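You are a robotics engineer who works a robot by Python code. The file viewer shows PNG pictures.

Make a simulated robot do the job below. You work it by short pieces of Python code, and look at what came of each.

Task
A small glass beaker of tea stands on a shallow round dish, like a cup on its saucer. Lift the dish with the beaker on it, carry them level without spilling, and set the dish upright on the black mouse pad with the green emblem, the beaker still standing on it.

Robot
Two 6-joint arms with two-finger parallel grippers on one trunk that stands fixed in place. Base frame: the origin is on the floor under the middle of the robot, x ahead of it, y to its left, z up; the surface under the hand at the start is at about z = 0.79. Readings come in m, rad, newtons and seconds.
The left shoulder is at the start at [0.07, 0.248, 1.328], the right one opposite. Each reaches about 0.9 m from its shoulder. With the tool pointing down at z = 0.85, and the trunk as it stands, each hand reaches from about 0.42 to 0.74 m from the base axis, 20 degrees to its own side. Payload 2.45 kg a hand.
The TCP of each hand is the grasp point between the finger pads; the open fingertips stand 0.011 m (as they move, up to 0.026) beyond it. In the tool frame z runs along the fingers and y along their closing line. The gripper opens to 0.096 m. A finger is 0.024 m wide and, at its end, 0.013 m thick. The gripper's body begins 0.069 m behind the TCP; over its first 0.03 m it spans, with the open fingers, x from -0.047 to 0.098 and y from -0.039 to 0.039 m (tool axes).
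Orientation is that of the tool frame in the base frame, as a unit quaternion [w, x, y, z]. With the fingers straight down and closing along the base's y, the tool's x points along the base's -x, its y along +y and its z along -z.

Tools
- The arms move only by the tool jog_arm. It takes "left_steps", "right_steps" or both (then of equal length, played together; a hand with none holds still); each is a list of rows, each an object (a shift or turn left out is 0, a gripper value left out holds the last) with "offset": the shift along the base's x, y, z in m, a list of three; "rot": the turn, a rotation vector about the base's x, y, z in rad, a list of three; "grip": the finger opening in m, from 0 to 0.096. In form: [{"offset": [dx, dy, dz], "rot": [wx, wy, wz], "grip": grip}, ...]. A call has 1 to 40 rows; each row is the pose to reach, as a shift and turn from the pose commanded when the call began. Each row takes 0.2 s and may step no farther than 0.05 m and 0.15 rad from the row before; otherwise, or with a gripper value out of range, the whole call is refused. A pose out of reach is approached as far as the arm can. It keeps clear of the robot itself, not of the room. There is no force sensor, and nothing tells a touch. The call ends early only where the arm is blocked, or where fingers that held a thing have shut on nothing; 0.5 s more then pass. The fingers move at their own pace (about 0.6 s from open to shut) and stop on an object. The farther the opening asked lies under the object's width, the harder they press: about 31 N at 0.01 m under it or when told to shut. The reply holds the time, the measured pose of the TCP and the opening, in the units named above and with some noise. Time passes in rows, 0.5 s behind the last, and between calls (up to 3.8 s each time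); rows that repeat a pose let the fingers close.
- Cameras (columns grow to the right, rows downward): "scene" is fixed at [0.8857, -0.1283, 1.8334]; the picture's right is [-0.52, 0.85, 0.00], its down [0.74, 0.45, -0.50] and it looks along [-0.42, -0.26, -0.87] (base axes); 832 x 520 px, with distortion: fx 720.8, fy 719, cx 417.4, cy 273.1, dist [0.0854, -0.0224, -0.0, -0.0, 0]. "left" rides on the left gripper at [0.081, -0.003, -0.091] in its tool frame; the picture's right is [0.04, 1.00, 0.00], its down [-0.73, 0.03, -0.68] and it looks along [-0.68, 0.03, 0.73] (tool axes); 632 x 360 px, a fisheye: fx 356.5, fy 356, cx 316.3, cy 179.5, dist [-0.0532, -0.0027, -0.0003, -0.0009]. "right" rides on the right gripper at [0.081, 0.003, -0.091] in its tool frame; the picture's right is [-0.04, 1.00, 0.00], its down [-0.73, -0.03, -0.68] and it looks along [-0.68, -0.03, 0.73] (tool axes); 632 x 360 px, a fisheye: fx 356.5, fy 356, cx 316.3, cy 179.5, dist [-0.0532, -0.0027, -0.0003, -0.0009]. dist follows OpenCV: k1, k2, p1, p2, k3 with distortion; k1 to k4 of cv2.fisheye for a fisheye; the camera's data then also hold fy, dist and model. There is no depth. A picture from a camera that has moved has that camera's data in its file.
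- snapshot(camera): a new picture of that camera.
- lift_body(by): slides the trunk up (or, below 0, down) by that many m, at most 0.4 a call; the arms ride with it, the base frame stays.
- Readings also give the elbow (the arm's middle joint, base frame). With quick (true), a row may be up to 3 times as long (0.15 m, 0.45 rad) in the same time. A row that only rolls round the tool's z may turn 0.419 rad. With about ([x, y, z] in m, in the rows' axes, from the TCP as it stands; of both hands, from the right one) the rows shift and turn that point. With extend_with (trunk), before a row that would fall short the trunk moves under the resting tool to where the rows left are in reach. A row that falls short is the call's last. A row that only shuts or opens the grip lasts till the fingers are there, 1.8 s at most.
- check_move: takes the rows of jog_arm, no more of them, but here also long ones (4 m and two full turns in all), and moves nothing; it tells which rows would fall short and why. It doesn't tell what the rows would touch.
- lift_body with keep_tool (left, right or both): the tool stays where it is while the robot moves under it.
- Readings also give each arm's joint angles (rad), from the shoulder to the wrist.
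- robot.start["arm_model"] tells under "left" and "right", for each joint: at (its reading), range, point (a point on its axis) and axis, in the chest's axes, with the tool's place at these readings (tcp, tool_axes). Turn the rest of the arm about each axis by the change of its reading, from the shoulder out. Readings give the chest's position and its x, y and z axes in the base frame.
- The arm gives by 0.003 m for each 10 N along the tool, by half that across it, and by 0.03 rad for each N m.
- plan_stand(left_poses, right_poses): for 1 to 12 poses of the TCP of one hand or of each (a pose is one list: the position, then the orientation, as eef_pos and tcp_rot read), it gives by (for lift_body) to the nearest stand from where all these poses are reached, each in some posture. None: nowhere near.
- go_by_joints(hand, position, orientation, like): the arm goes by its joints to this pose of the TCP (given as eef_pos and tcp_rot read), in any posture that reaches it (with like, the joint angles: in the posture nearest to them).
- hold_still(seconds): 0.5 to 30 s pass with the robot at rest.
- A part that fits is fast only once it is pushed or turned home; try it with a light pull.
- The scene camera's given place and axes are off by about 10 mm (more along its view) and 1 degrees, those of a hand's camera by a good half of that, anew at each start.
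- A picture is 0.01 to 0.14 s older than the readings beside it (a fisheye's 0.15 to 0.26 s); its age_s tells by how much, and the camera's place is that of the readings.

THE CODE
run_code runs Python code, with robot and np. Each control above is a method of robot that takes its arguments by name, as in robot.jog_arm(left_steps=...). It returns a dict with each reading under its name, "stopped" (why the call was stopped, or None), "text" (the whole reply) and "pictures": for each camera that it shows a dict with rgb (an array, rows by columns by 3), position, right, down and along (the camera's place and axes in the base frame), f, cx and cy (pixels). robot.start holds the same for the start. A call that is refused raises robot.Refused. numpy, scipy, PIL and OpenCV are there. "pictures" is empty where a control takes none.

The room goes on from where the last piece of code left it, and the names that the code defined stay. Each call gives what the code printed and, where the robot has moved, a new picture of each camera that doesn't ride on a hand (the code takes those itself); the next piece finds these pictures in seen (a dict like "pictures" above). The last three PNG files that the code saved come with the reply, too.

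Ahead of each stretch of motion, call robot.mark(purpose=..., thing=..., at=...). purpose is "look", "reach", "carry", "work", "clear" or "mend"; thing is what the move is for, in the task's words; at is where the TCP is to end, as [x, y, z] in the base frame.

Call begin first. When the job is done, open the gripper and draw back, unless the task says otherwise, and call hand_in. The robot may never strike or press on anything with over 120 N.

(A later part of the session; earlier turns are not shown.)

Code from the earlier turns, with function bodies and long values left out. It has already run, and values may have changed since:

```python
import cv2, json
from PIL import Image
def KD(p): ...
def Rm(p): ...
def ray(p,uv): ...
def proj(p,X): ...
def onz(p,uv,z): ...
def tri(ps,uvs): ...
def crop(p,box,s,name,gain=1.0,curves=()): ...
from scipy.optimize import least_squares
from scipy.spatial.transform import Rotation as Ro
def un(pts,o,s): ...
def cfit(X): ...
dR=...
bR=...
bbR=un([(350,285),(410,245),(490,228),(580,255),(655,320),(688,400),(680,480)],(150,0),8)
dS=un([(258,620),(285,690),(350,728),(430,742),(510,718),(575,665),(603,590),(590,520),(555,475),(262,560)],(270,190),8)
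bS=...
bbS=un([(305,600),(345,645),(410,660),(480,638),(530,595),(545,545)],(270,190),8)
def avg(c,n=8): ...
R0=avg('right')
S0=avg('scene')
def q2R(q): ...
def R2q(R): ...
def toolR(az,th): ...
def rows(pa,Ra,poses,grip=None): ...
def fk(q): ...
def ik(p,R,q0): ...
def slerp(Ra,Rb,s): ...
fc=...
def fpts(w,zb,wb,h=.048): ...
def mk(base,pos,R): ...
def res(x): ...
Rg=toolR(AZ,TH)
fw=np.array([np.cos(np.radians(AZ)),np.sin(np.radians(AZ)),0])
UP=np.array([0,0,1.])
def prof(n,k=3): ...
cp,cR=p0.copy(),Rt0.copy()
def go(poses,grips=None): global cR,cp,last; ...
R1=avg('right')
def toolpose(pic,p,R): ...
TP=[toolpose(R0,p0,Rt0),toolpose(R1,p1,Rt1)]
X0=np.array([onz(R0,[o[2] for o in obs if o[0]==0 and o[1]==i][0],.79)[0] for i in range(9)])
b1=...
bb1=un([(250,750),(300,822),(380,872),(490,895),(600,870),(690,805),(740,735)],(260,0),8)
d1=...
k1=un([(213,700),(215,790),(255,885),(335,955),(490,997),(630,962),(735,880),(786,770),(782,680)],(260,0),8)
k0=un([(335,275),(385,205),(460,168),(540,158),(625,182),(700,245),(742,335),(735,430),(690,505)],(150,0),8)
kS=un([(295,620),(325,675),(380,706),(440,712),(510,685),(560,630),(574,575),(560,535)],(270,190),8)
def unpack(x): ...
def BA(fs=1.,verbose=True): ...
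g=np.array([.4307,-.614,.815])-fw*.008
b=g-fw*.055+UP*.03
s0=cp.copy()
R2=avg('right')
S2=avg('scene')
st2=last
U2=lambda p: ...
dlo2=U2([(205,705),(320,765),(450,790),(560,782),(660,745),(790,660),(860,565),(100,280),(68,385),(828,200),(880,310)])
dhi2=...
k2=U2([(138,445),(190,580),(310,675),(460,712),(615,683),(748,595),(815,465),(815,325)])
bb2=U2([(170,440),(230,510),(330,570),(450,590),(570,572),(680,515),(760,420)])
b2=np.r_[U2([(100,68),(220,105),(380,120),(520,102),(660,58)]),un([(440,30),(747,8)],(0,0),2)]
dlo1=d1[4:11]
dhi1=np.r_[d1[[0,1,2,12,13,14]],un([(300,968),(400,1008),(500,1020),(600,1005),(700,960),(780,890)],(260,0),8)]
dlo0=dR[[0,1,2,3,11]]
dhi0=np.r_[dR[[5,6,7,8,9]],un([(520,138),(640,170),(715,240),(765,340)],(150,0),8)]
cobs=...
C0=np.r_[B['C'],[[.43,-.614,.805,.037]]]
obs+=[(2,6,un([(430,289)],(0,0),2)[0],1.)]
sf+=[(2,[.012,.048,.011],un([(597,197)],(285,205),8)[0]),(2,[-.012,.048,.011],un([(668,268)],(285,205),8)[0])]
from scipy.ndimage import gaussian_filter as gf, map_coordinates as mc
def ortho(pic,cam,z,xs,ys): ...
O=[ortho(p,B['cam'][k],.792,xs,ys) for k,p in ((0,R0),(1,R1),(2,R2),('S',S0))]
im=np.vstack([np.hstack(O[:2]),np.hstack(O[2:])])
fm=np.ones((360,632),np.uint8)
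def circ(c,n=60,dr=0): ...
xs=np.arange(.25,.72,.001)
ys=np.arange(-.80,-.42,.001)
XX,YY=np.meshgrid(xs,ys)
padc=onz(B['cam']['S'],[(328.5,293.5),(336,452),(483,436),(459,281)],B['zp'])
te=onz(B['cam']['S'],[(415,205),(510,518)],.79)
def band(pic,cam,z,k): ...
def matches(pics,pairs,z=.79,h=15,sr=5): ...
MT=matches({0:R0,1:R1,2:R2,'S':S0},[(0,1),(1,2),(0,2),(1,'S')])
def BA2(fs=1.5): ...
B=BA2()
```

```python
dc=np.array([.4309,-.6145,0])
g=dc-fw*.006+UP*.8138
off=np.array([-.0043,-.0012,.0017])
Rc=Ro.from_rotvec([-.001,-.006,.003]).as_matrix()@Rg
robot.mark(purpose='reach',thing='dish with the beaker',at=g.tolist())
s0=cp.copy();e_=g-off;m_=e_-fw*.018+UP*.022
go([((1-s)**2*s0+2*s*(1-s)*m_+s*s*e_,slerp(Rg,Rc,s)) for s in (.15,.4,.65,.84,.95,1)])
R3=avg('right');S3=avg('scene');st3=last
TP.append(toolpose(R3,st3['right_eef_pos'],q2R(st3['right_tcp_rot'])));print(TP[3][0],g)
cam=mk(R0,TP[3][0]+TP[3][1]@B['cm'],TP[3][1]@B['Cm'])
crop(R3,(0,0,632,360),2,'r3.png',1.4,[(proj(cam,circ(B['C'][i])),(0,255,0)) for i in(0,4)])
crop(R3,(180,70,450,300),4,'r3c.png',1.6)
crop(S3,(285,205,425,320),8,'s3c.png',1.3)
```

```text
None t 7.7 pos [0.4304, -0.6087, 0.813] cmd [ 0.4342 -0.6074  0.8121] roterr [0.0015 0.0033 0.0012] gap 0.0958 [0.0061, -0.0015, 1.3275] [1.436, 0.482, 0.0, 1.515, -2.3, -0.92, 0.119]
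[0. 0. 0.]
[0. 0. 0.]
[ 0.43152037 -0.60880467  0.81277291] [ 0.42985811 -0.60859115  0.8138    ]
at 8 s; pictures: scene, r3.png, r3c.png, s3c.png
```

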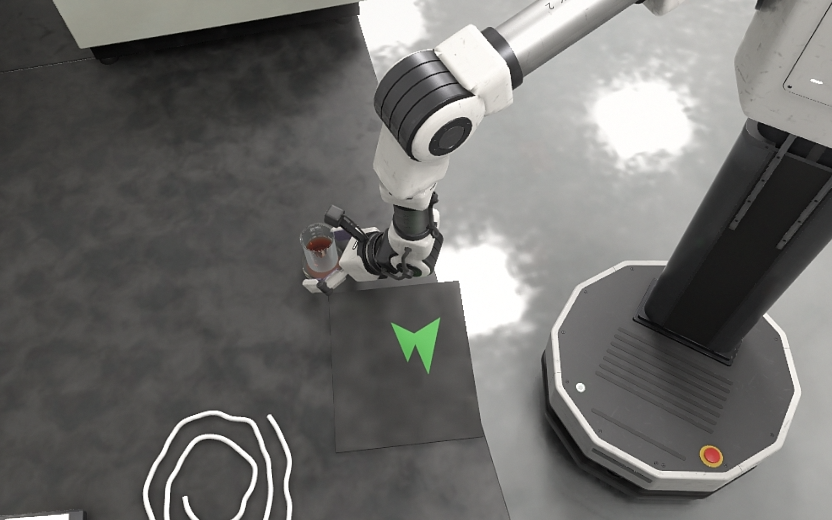

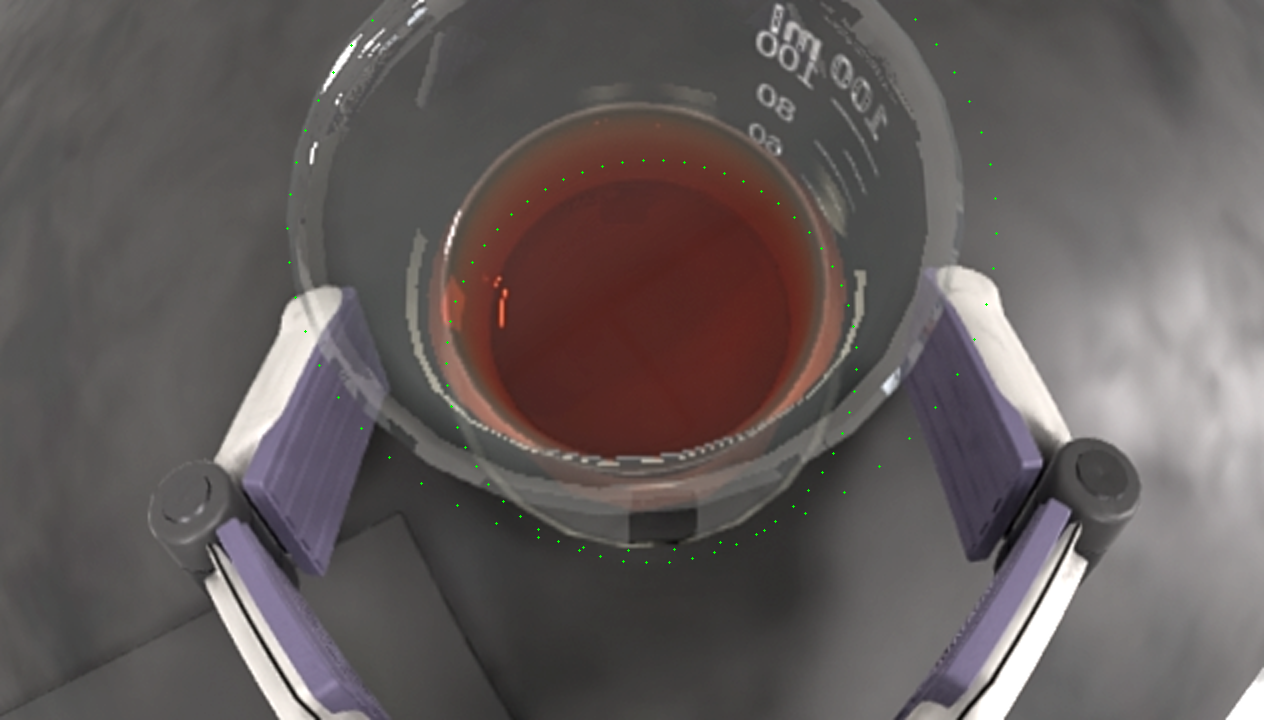

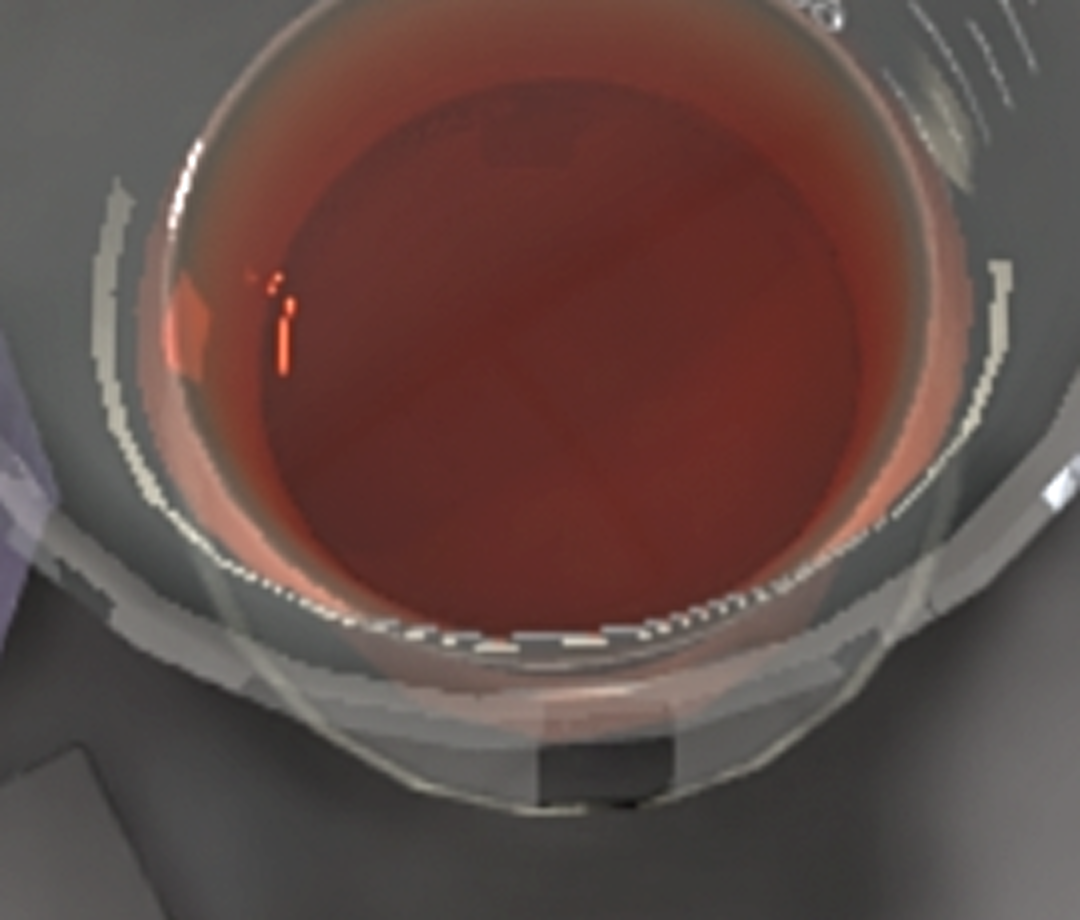

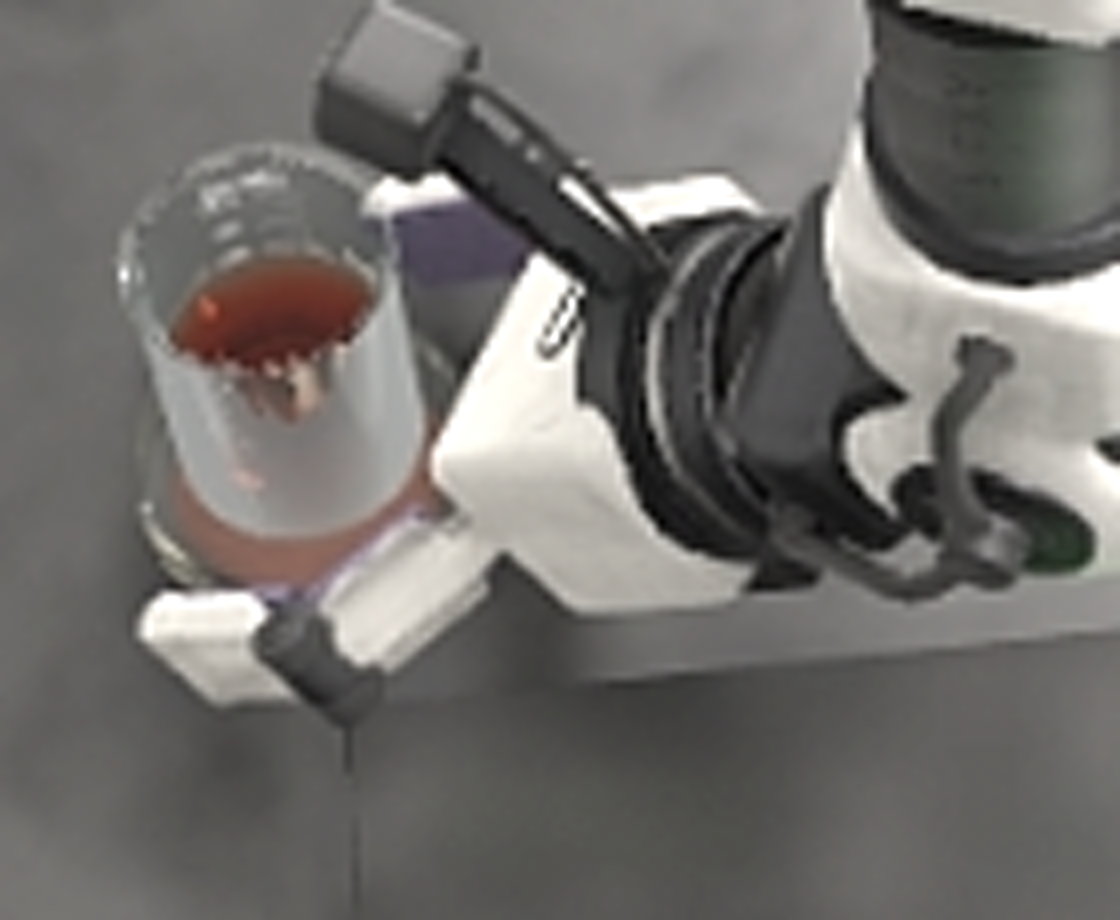

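```python
b3=un([(378,10),(325,80),(295,160),(289,230),(305,305),(345,378),(420,458),(500,502),(760,497),(850,432),(915,355),(955,260),(963,190),(945,110),(900,35)],(0,0),2)
d3=un([(200,570),(240,660),(330,738),(420,792),(540,816),(660,805),(770,765),(860,695),(925,605),(958,510)],(180,70),4)
cobs+=[(3,0,b3),(3,4,d3)]
obs+=[(3,6,un([(78,745)],(180,70),4)[0],1.)]
sf+=[(3,[.012,.048,.011],un([(362,215)],(285,205),8)[0])]
B['cam'][3]=cam
B=BA2()
MT=matches({0:R0,1:R1,2:R2,3:R3,'S':S0},[(0,1),(1,2),(0,2),(1,'S'),(2,3),(1,3)])
B=BA2()
pt,Rt=B['T'][3];print(pt)
lat=np.cross(UP,fw)
for sy in(-1,1):
    c=pt+Rt@[-.012,sy*.035,.0195];d_=c-B['C'][4][:3];print('corner fwd,lat,z',d_@fw,d_@lat,c[2]-B['zt'])
crop(R3,(0,0,632,360),2,'r3.png',1.4,[(proj(B['cam'][3],circ(B['C'][i])),(0,255,0)) for i in(0,4)])
```

```text
cost 148.2 786 mount [-0.0039 -0.0007  0.0096  0.004   0.0087  0.003 ] scene [-0.0059 -0.0107  0.0116 -0.0167 -0.003  -0.0032] f [ 0.0119 -0.0316  0.0118  0.0109  0.0488] 
zpad 0.7909 ztable 0.7879 +- 0.001
[[ 0.4316 -0.6156  0.8756  0.0278]
 [ 0.4319 -0.6157  0.808   0.0258]
 [ 0.4315 -0.6153  0.791   0.0362]
 [ 0.4314 -0.6153  0.7917  0.0297]
 [ 0.4316 -0.6158  0.8027  0.0361]]
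[[-0.0001 -0.0008  0.0001 -0.0001 -0.0003  0.0019]
 [ 0.0007  0.0006 -0.0012  0.0006 -0.0005 -0.0005]
 [ 0.0003 -0.0006 -0.     -0.0008 -0.001  -0.001 ]
 [-0.0012  0.0008  0.0008  0.0007 -0.0001  0.0003]]
0 1 47
1 2 63
0 2 47
1 S 72
2 3 25
1 3 33
cost 157.2 902 mount [-0.004  -0.0007  0.0096  0.0038  0.0089  0.0028] scene [-0.0063 -0.0101  0.0113 -0.017  -0.0031 -0.0025] f [ 0.0119 -0.0316  0.0118  0.0109  0.0488] 
zpad 0.7909 ztable 0.7879 +- 0.001
[[ 0.4316 -0.6155  0.8758  0.0277]
 [ 0.4319 -0.6157  0.808   0.0258]
 [ 0.4315 -0.6153  0.791   0.0362]
 [ 0.4314 -0.6153  0.7917  0.0297]
 [ 0.4316 -0.6157  0.803   0.036 ]]
[[-0.0001 -0.0008  0.0001 -0.0002 -0.0002  0.0022]
 [ 0.0007  0.0006 -0.0012  0.0007 -0.0008  0.0001]
 [ 0.0003 -0.0006 -0.     -0.0004 -0.0012 -0.0004]
 [-0.0012  0.0009  0.0009  0.0003  0.0002 -0.0011]]
[ 0.43031745 -0.60791081  0.81371161]
corner fwd,lat,z 0.00036351534445203 0.03515432296763923 0.004545552985232737
corner fwd,lat,z 0.0005717486476523979 -0.034845099454708636 0.004351905291891334
at 8 s; pictures: r3.png
```

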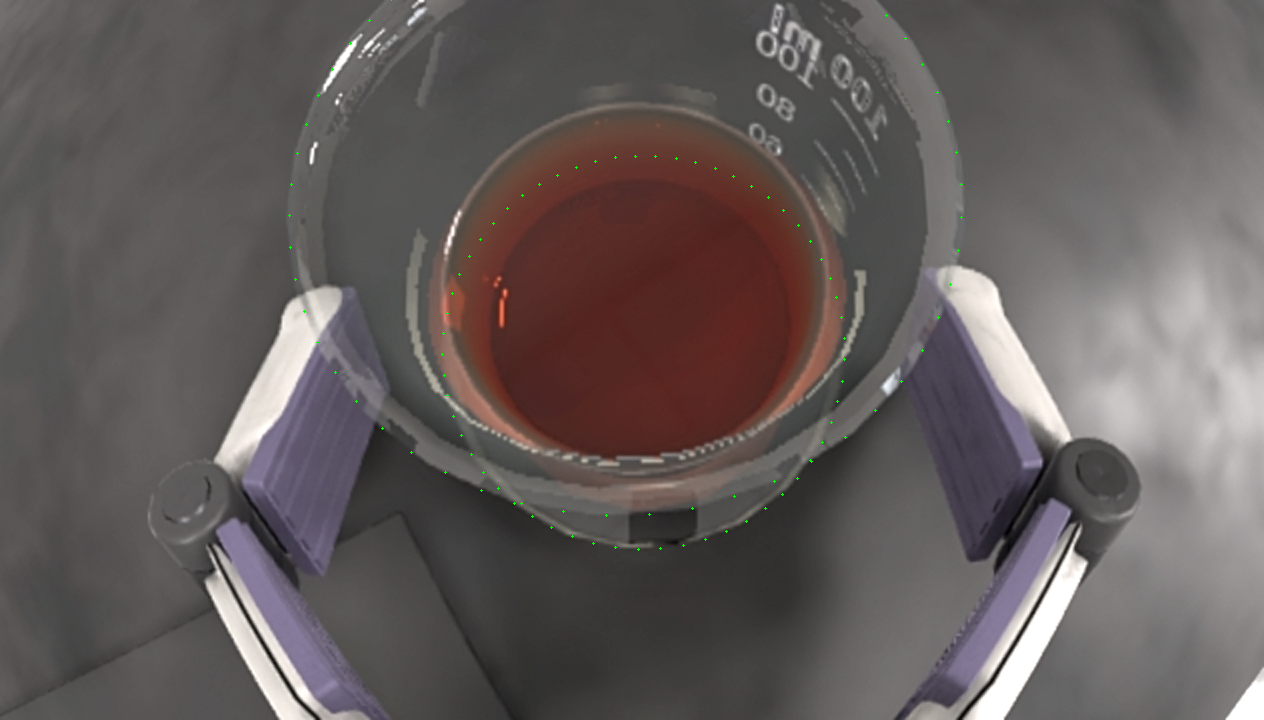

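```python
s0=cp.copy();dl=fw*.0015-UP*.0018
robot.mark(purpose='reach',thing='dish with the beaker',at=(pt+dl).tolist())
go([(s0+dl*s,Rc) for s in (.6,1,1,1)],[.086,.077,.070,.062])
R4=avg('right');S4=avg('scene');st4=last
T4=toolpose(R4,st4['right_eef_pos'],q2R(st4['right_tcp_rot']));print(T4[0])
camT=mk(R0,B['cm'],B['Cm'])
tp=np.array([[sx*.012,sy*(st4['right_finger_gap']/2+.0008),.0195] for sy in(-1,1) for sx in(1,-1)])
crop(R4,(0,0,632,360),2,'r4.png',1.4,[(proj(camT,tp),(0,255,0))])
crop(S4,(285,205,425,320),8,'s4c.png',1.3)
```

```text
None t 9.3 pos [0.4311, -0.6095, 0.8126] cmd [ 0.4344 -0.6089  0.8103] roterr [-0.0029  0.0023  0.003 ] gap 0.0712 [0.0059, -0.001, 1.3275] [1.428, 0.48, 0.0, 1.504, -2.299, -0.92, 0.119]
[0. 0. 0.]
[0. 0. 0.]
[ 0.43148958 -0.6094146   0.812281  ]
at 9 s; pictures: scene, r4.png, s4c.png
```

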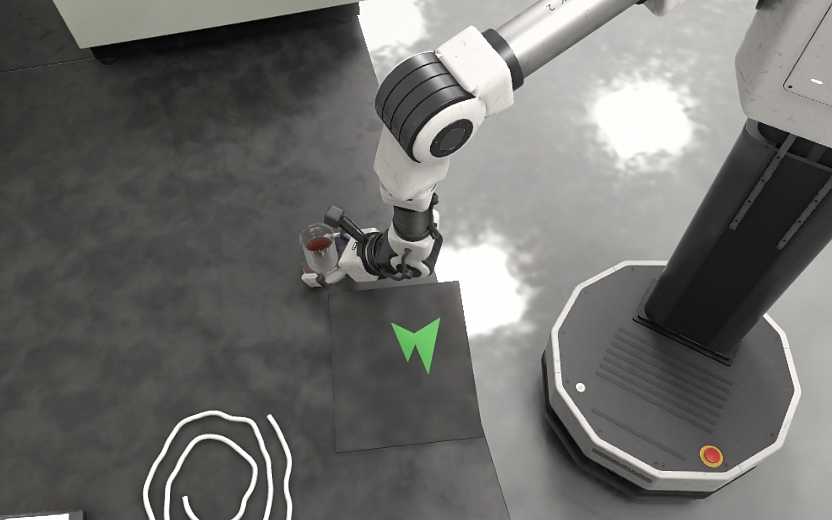

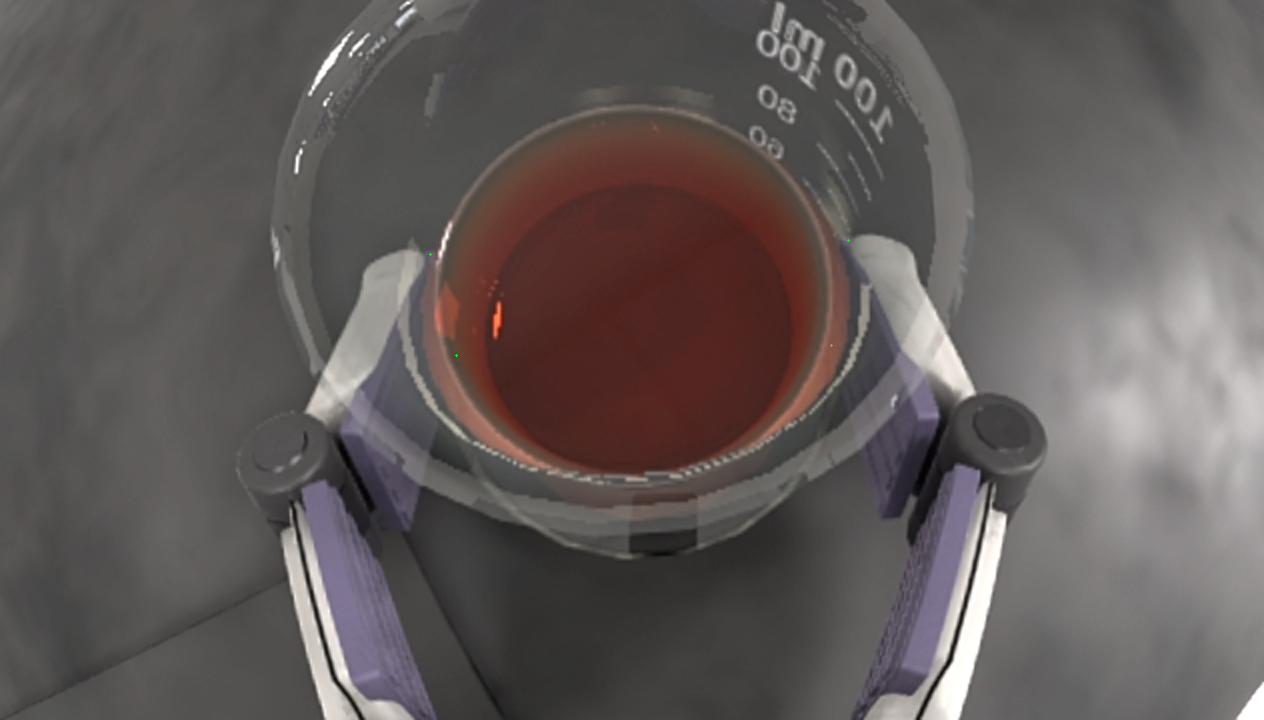

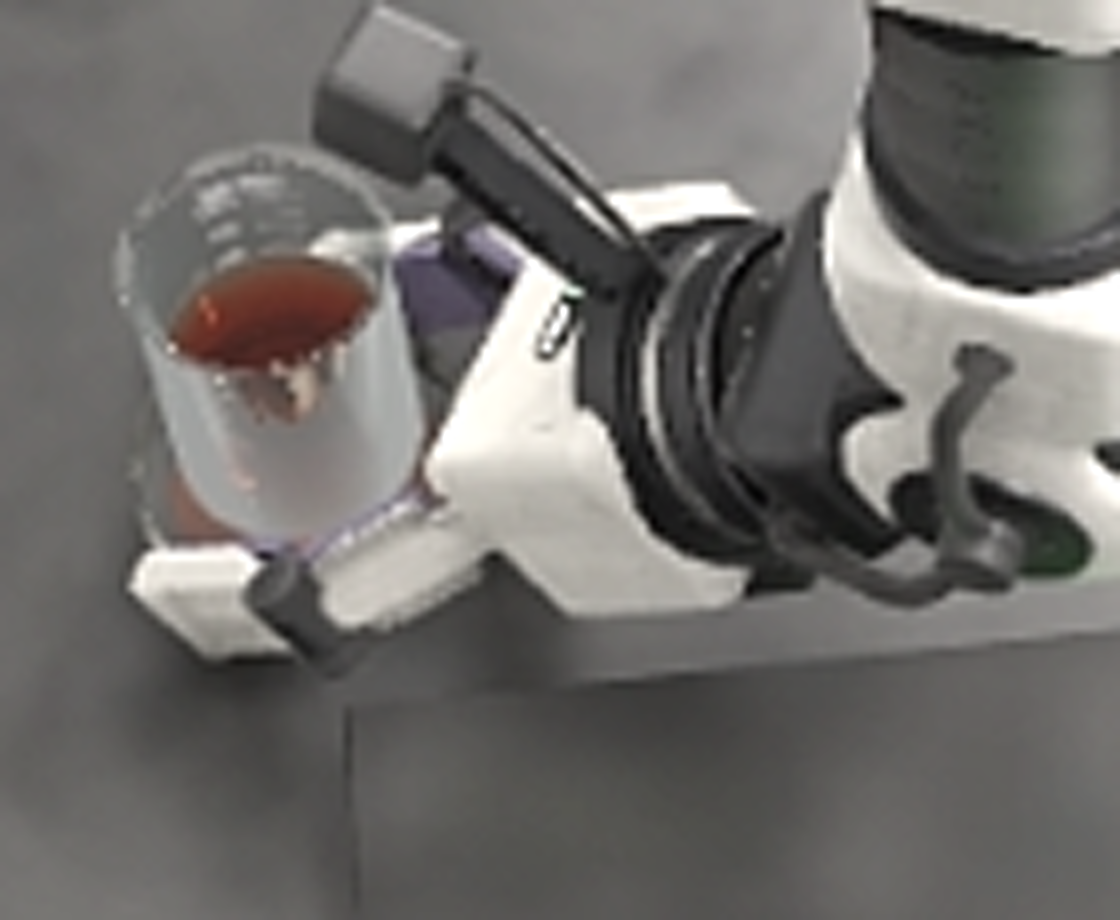

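```python
gc=cp.copy()
padm=np.array([.518,-.412,0]); shift=padm-np.r_[B['C'][4][:2],0]
robot.mark(purpose='carry',thing='dish with the beaker',at=(T4[0]+shift+UP*.003).tolist())
mj=lambda t:10*t**3-15*t**4+6*t**5
go([(gc+UP*.03*mj(t),Rc) for t in np.linspace(0,1,7)[1:]])
R5=avg('right');S5=avg('scene');st5=last
crop(R5,(0,0,632,360),2,'r5.png',1.4)
crop(S5,(285,195,425,310),8,'s5c.png',1.3)
```

```text
None t 10.9 pos [0.4307, -0.6103, 0.8405] cmd [ 0.4344 -0.6089  0.8403] roterr [-0.0022  0.0017  0.0016] gap 0.0712 [0.0059, -0.0015, 1.3277] [1.522, 0.522, 0.0, 1.604, -2.328, -0.963, 0.098]
[0. 0. 0.]
[0. 0. 0.]
at 11 s; pictures: scene, r5.png, s5c.png
```

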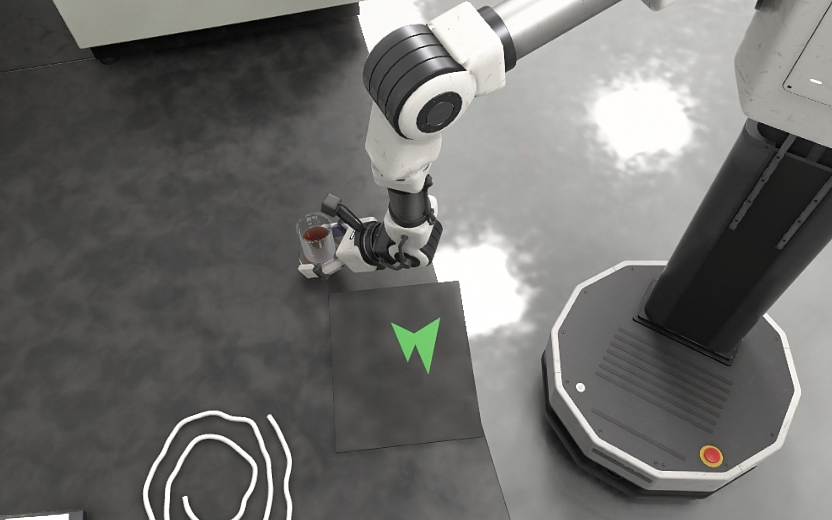

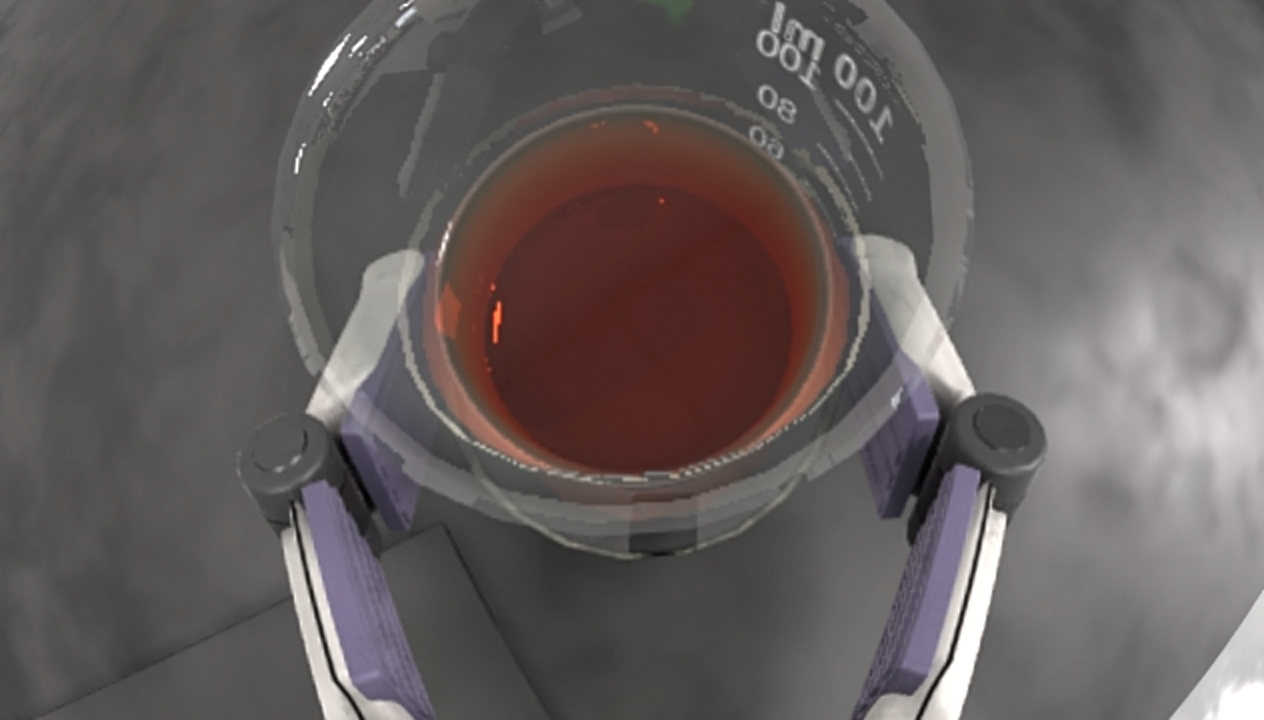

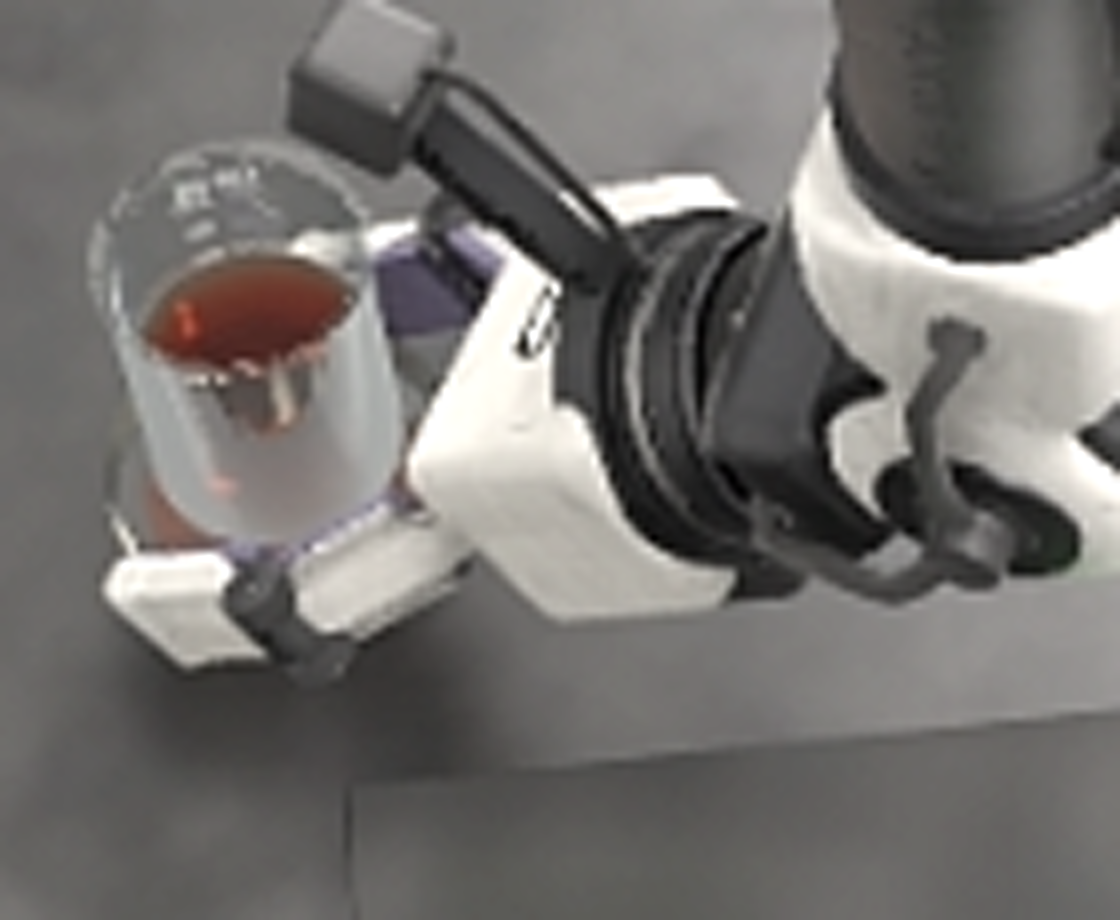

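```python
robot.mark(purpose='carry',thing='dish with the beaker',at=(T4[0]+shift+UP*.003).tolist())
poses=[(gc+shift*mj(min(i/14,1))+UP*(.03-.0272*mj(np.clip((i-9)/9,0,1))),Rc) for i in range(1,19)]
ck=robot.check_move(right_steps=rows(cp,cR,poses))['text'];print(ck)
assert 'every row is in reach' in ck
go(poses)
R6=avg('right');S6=avg('scene');st6=last
T6=toolpose(R6,st6['right_eef_pos'],q2R(st6['right_tcp_rot']));print(T6[0])
crop(R6,(0,0,632,360),2,'r6.png',1.4)
crop(S6,(365,295,505,410),8,'s6c.png',1.3)
```

```text
every row is in reach
None t 14.6 pos [0.5173, -0.4044, 0.8155] cmd [ 0.5208 -0.4052  0.8131] roterr [-0.0029  0.0023  0.003 ] gap 0.0712 [0.0067, 0.0003, 1.3285] [1.447, -0.014, 0.0, 1.405, -1.709, -0.927, -0.042]
[0. 0. 0.]
[0. 0. 0.]
[ 0.51764417 -0.40459693  0.81472459]
at 15 s; pictures: scene, r6.png, s6c.png
```

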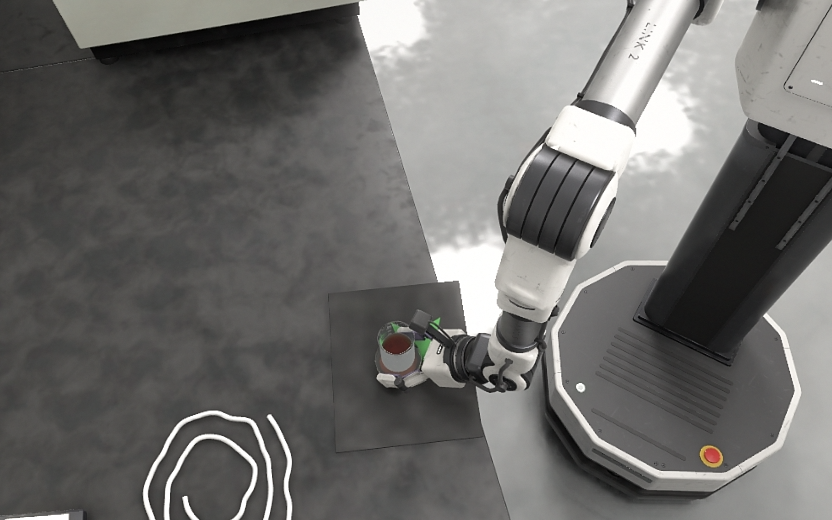

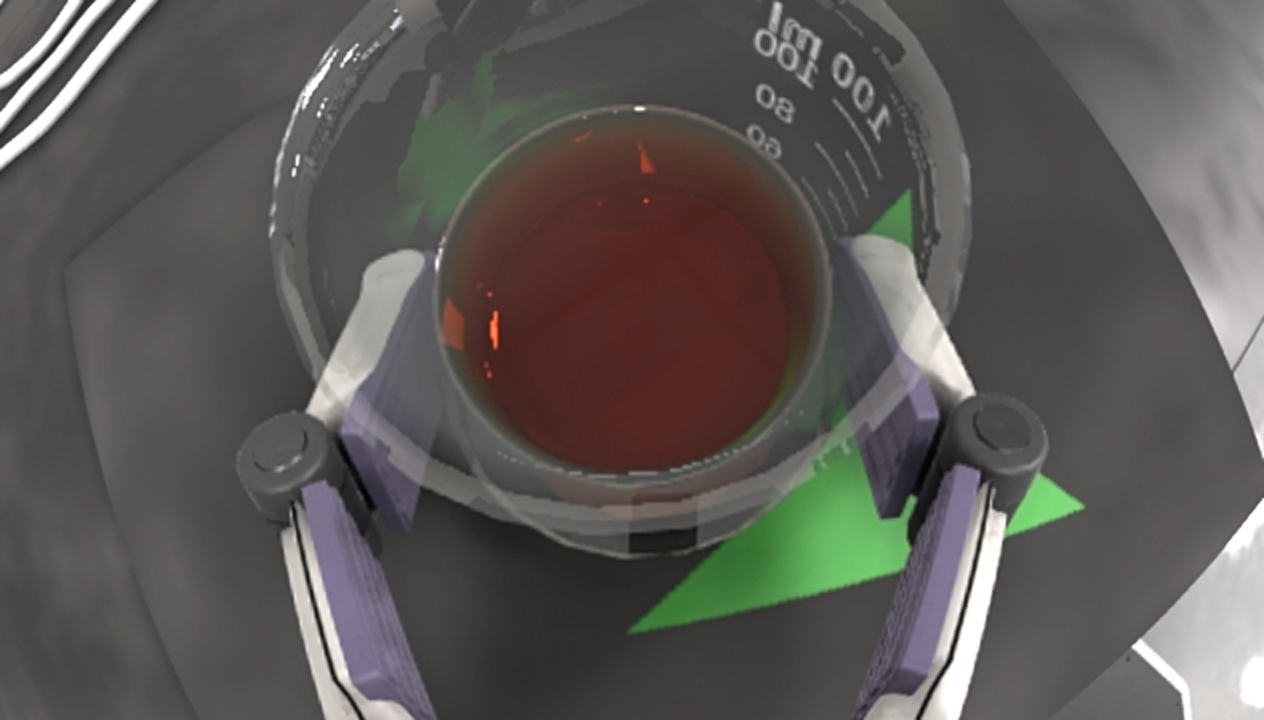

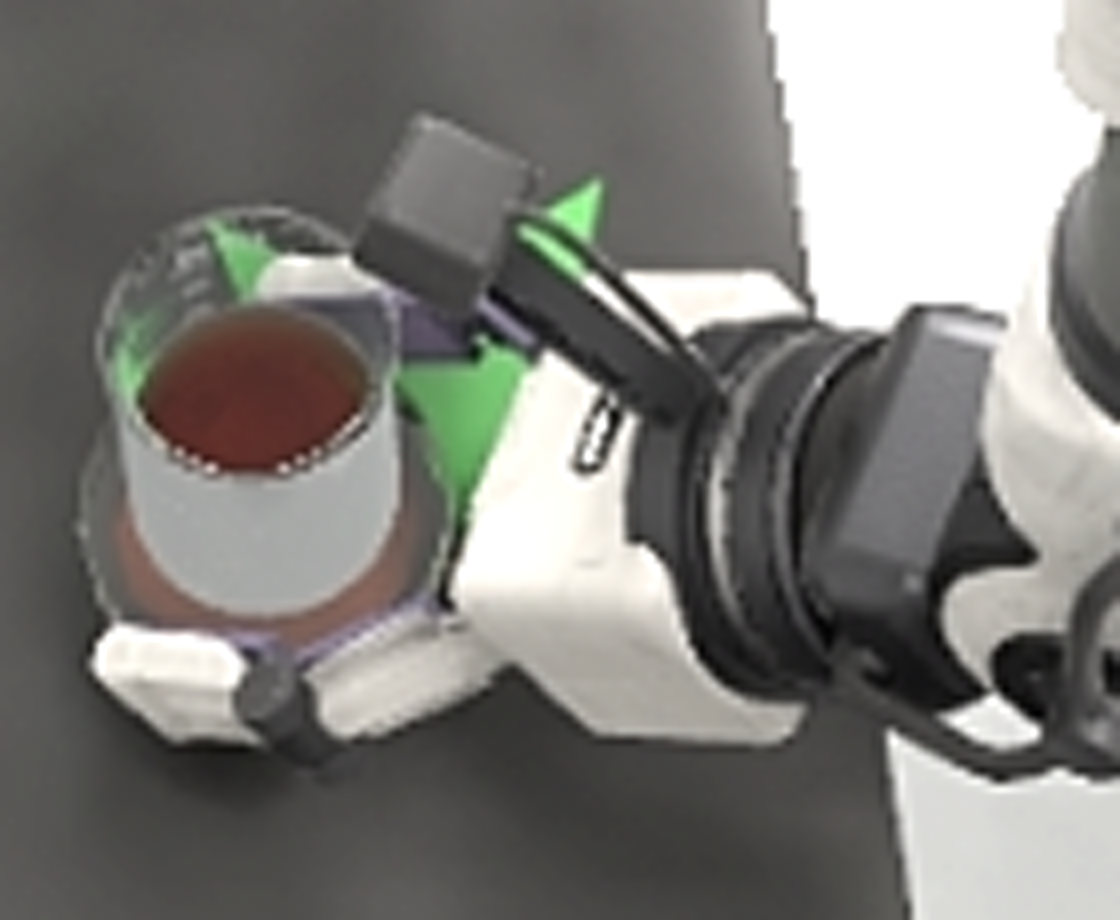

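```python
uv=un([(910,187),(1086,507),(626,633),(65,268)],(0,0),2);Xw=B['X'][[0,1,2,7]]
def res(x):
    R=Ro.from_rotvec(x[3:]).as_matrix()@T6[1];c=mk(R0,T6[0]+x[:3]+R@B['cm'],R@B['Cm'])
    return np.r_[(proj(c,Xw)-uv).ravel(),x[3:]/.003]
s=least_squares(res,np.zeros(6),x_scale=.001);print(s.x.round(4),s.fun.round(1))
print('TCP over pad',T6[0][2]+s.x[2]-B['zp'],'at grasp over table',pt[2]-.0018-B['zt'])
```

```text
[ 0.0004 -0.0005  0.0015 -0.0003  0.0014 -0.0008] [ 0.7 -0.3 -0.1 -0.  -0.7  0.   0.6  0.3 -0.1  0.5 -0.3]
TCP over pad 0.02527829922599889 at grasp over table 0.02397388177448123
at 15 s; pictures: none, as the robot has not moved
```

```python
s0=cp-UP*.0013; back=-fw*.11+UP*.11
poses=[(s0,Rc)]*4+[(s0+back*s,Rc) for s in (.04,.16,.36,.6,.8,.94,1)]
grips=[.062,.072,.083,.096]+[.096]*7
ck=robot.check_move(right_steps=rows(cp,cR,poses))['text'];print(ck)
assert 'every row is in reach' in ck
robot.mark(purpose='clear',thing='dish with the beaker',at=(T6[0]+back).tolist())
go(poses,grips)
R7=avg('right');S7=avg('scene')
T7=toolpose(R7,last['right_eef_pos'],q2R(last['right_tcp_rot']))
cam=mk(R0,T7[0]+T7[1]@B['cm'],T7[1]@B['Cm'])
Cn=B['C']+np.r_[shift[:2]+[0,.001],.003,0]
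crop(R7,(0,0,632,360),2,'r7.png',1.4,[(proj(cam,circ(Cn[i])),(255,255,0)) for i in(0,4)])
crop(S7,(345,295,485,410),8,'s7c.png',1.3,[(proj(B['cam']['S'],circ(Cn[i])),(255,255,0)) for i in(0,4)])
```

```text
every row is in reach
None t 18.4 pos [0.4959, -0.2991, 0.9245] cmd [ 0.5017 -0.2969  0.9218] roterr [-0.0043  0.0047 -0.0015] gap 0.096 [0.0063, -0.0003, 1.3283] [1.749, -0.323, 0.0, 1.735, -1.422, -0.876, -0.012]
[0. 0. 0.]
[0. 0. 0.]
at 18 s; pictures: scene, r7.png, s7c.png
```

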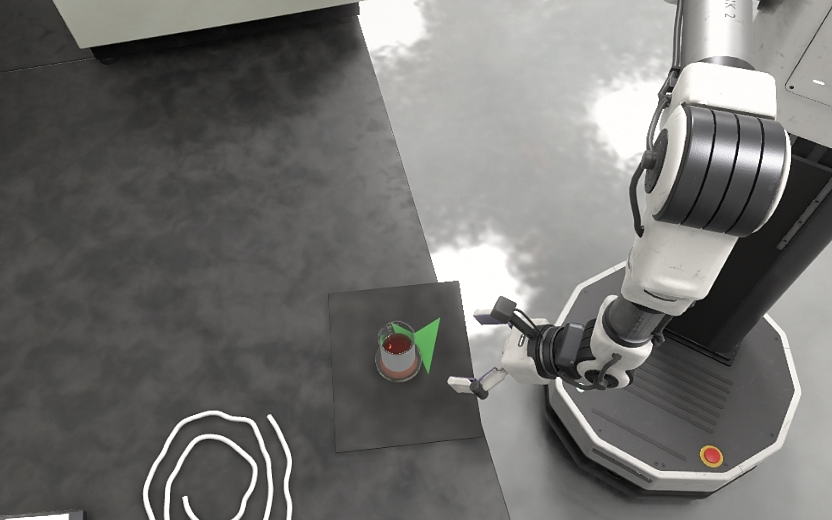

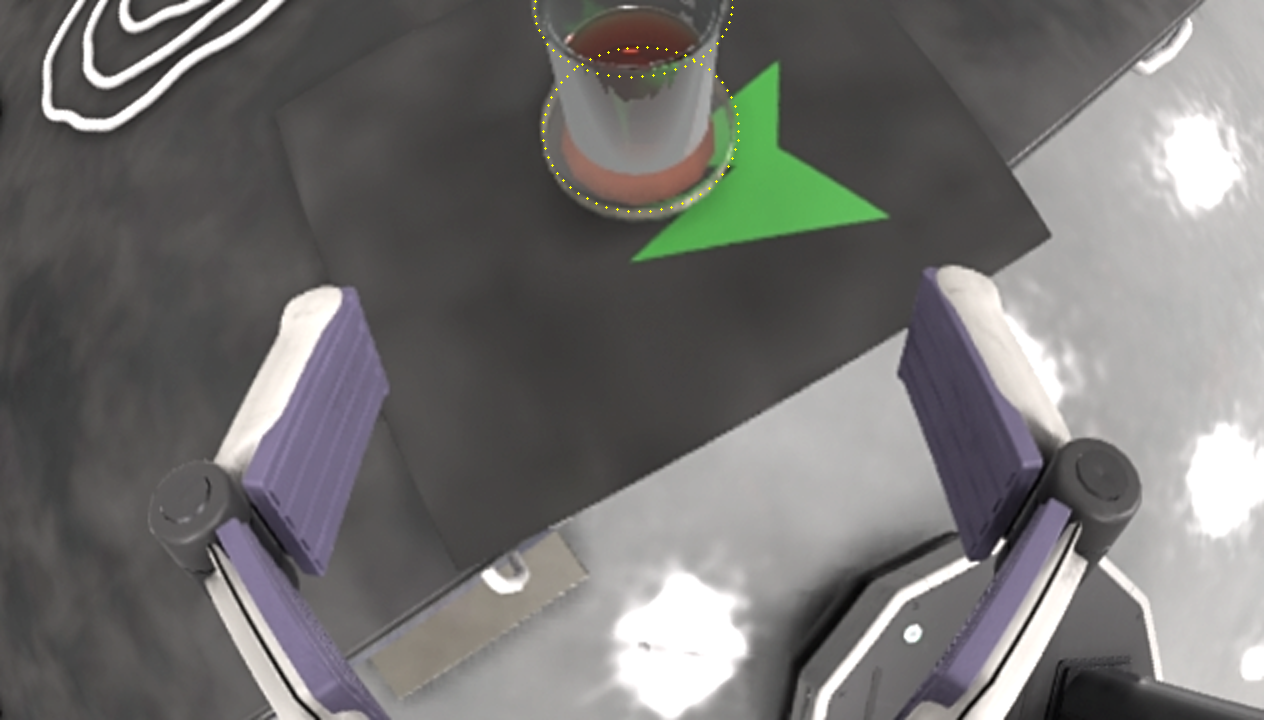

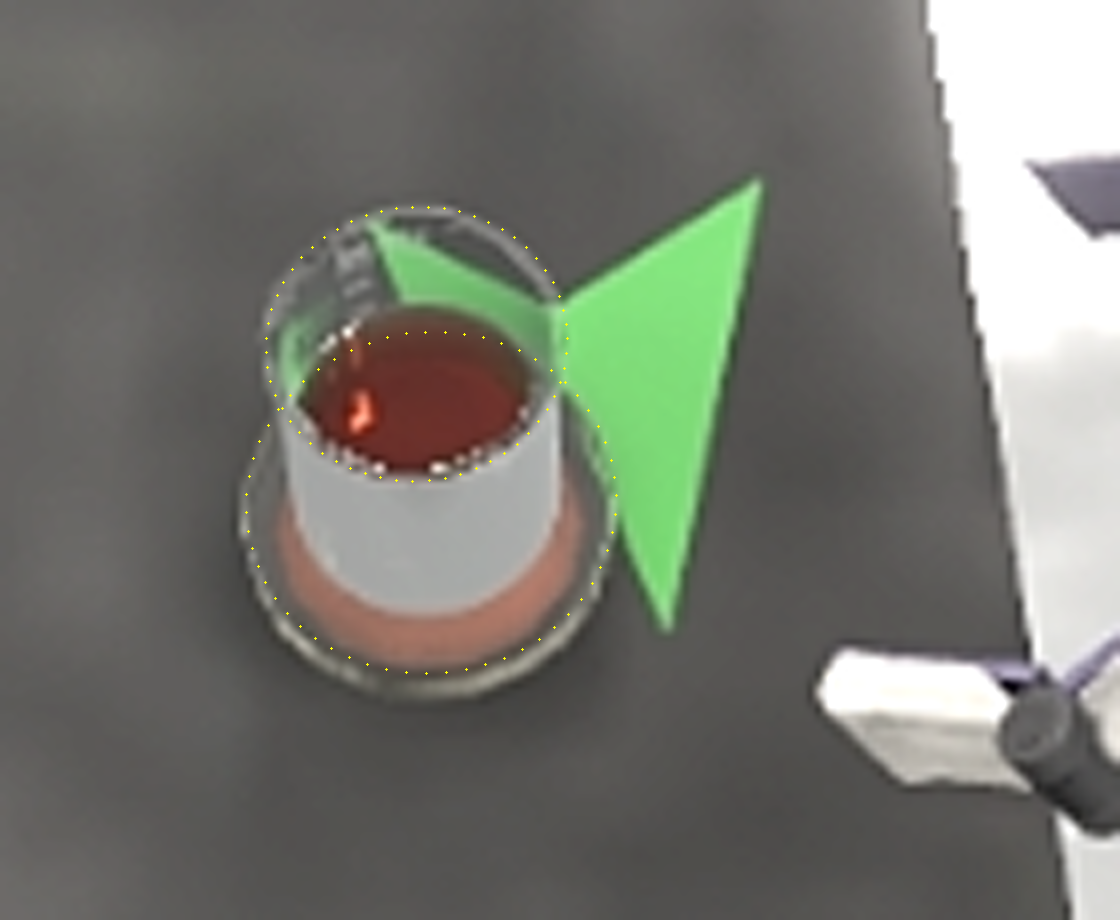

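Request:
hand_in()

```text
Handed in.
```

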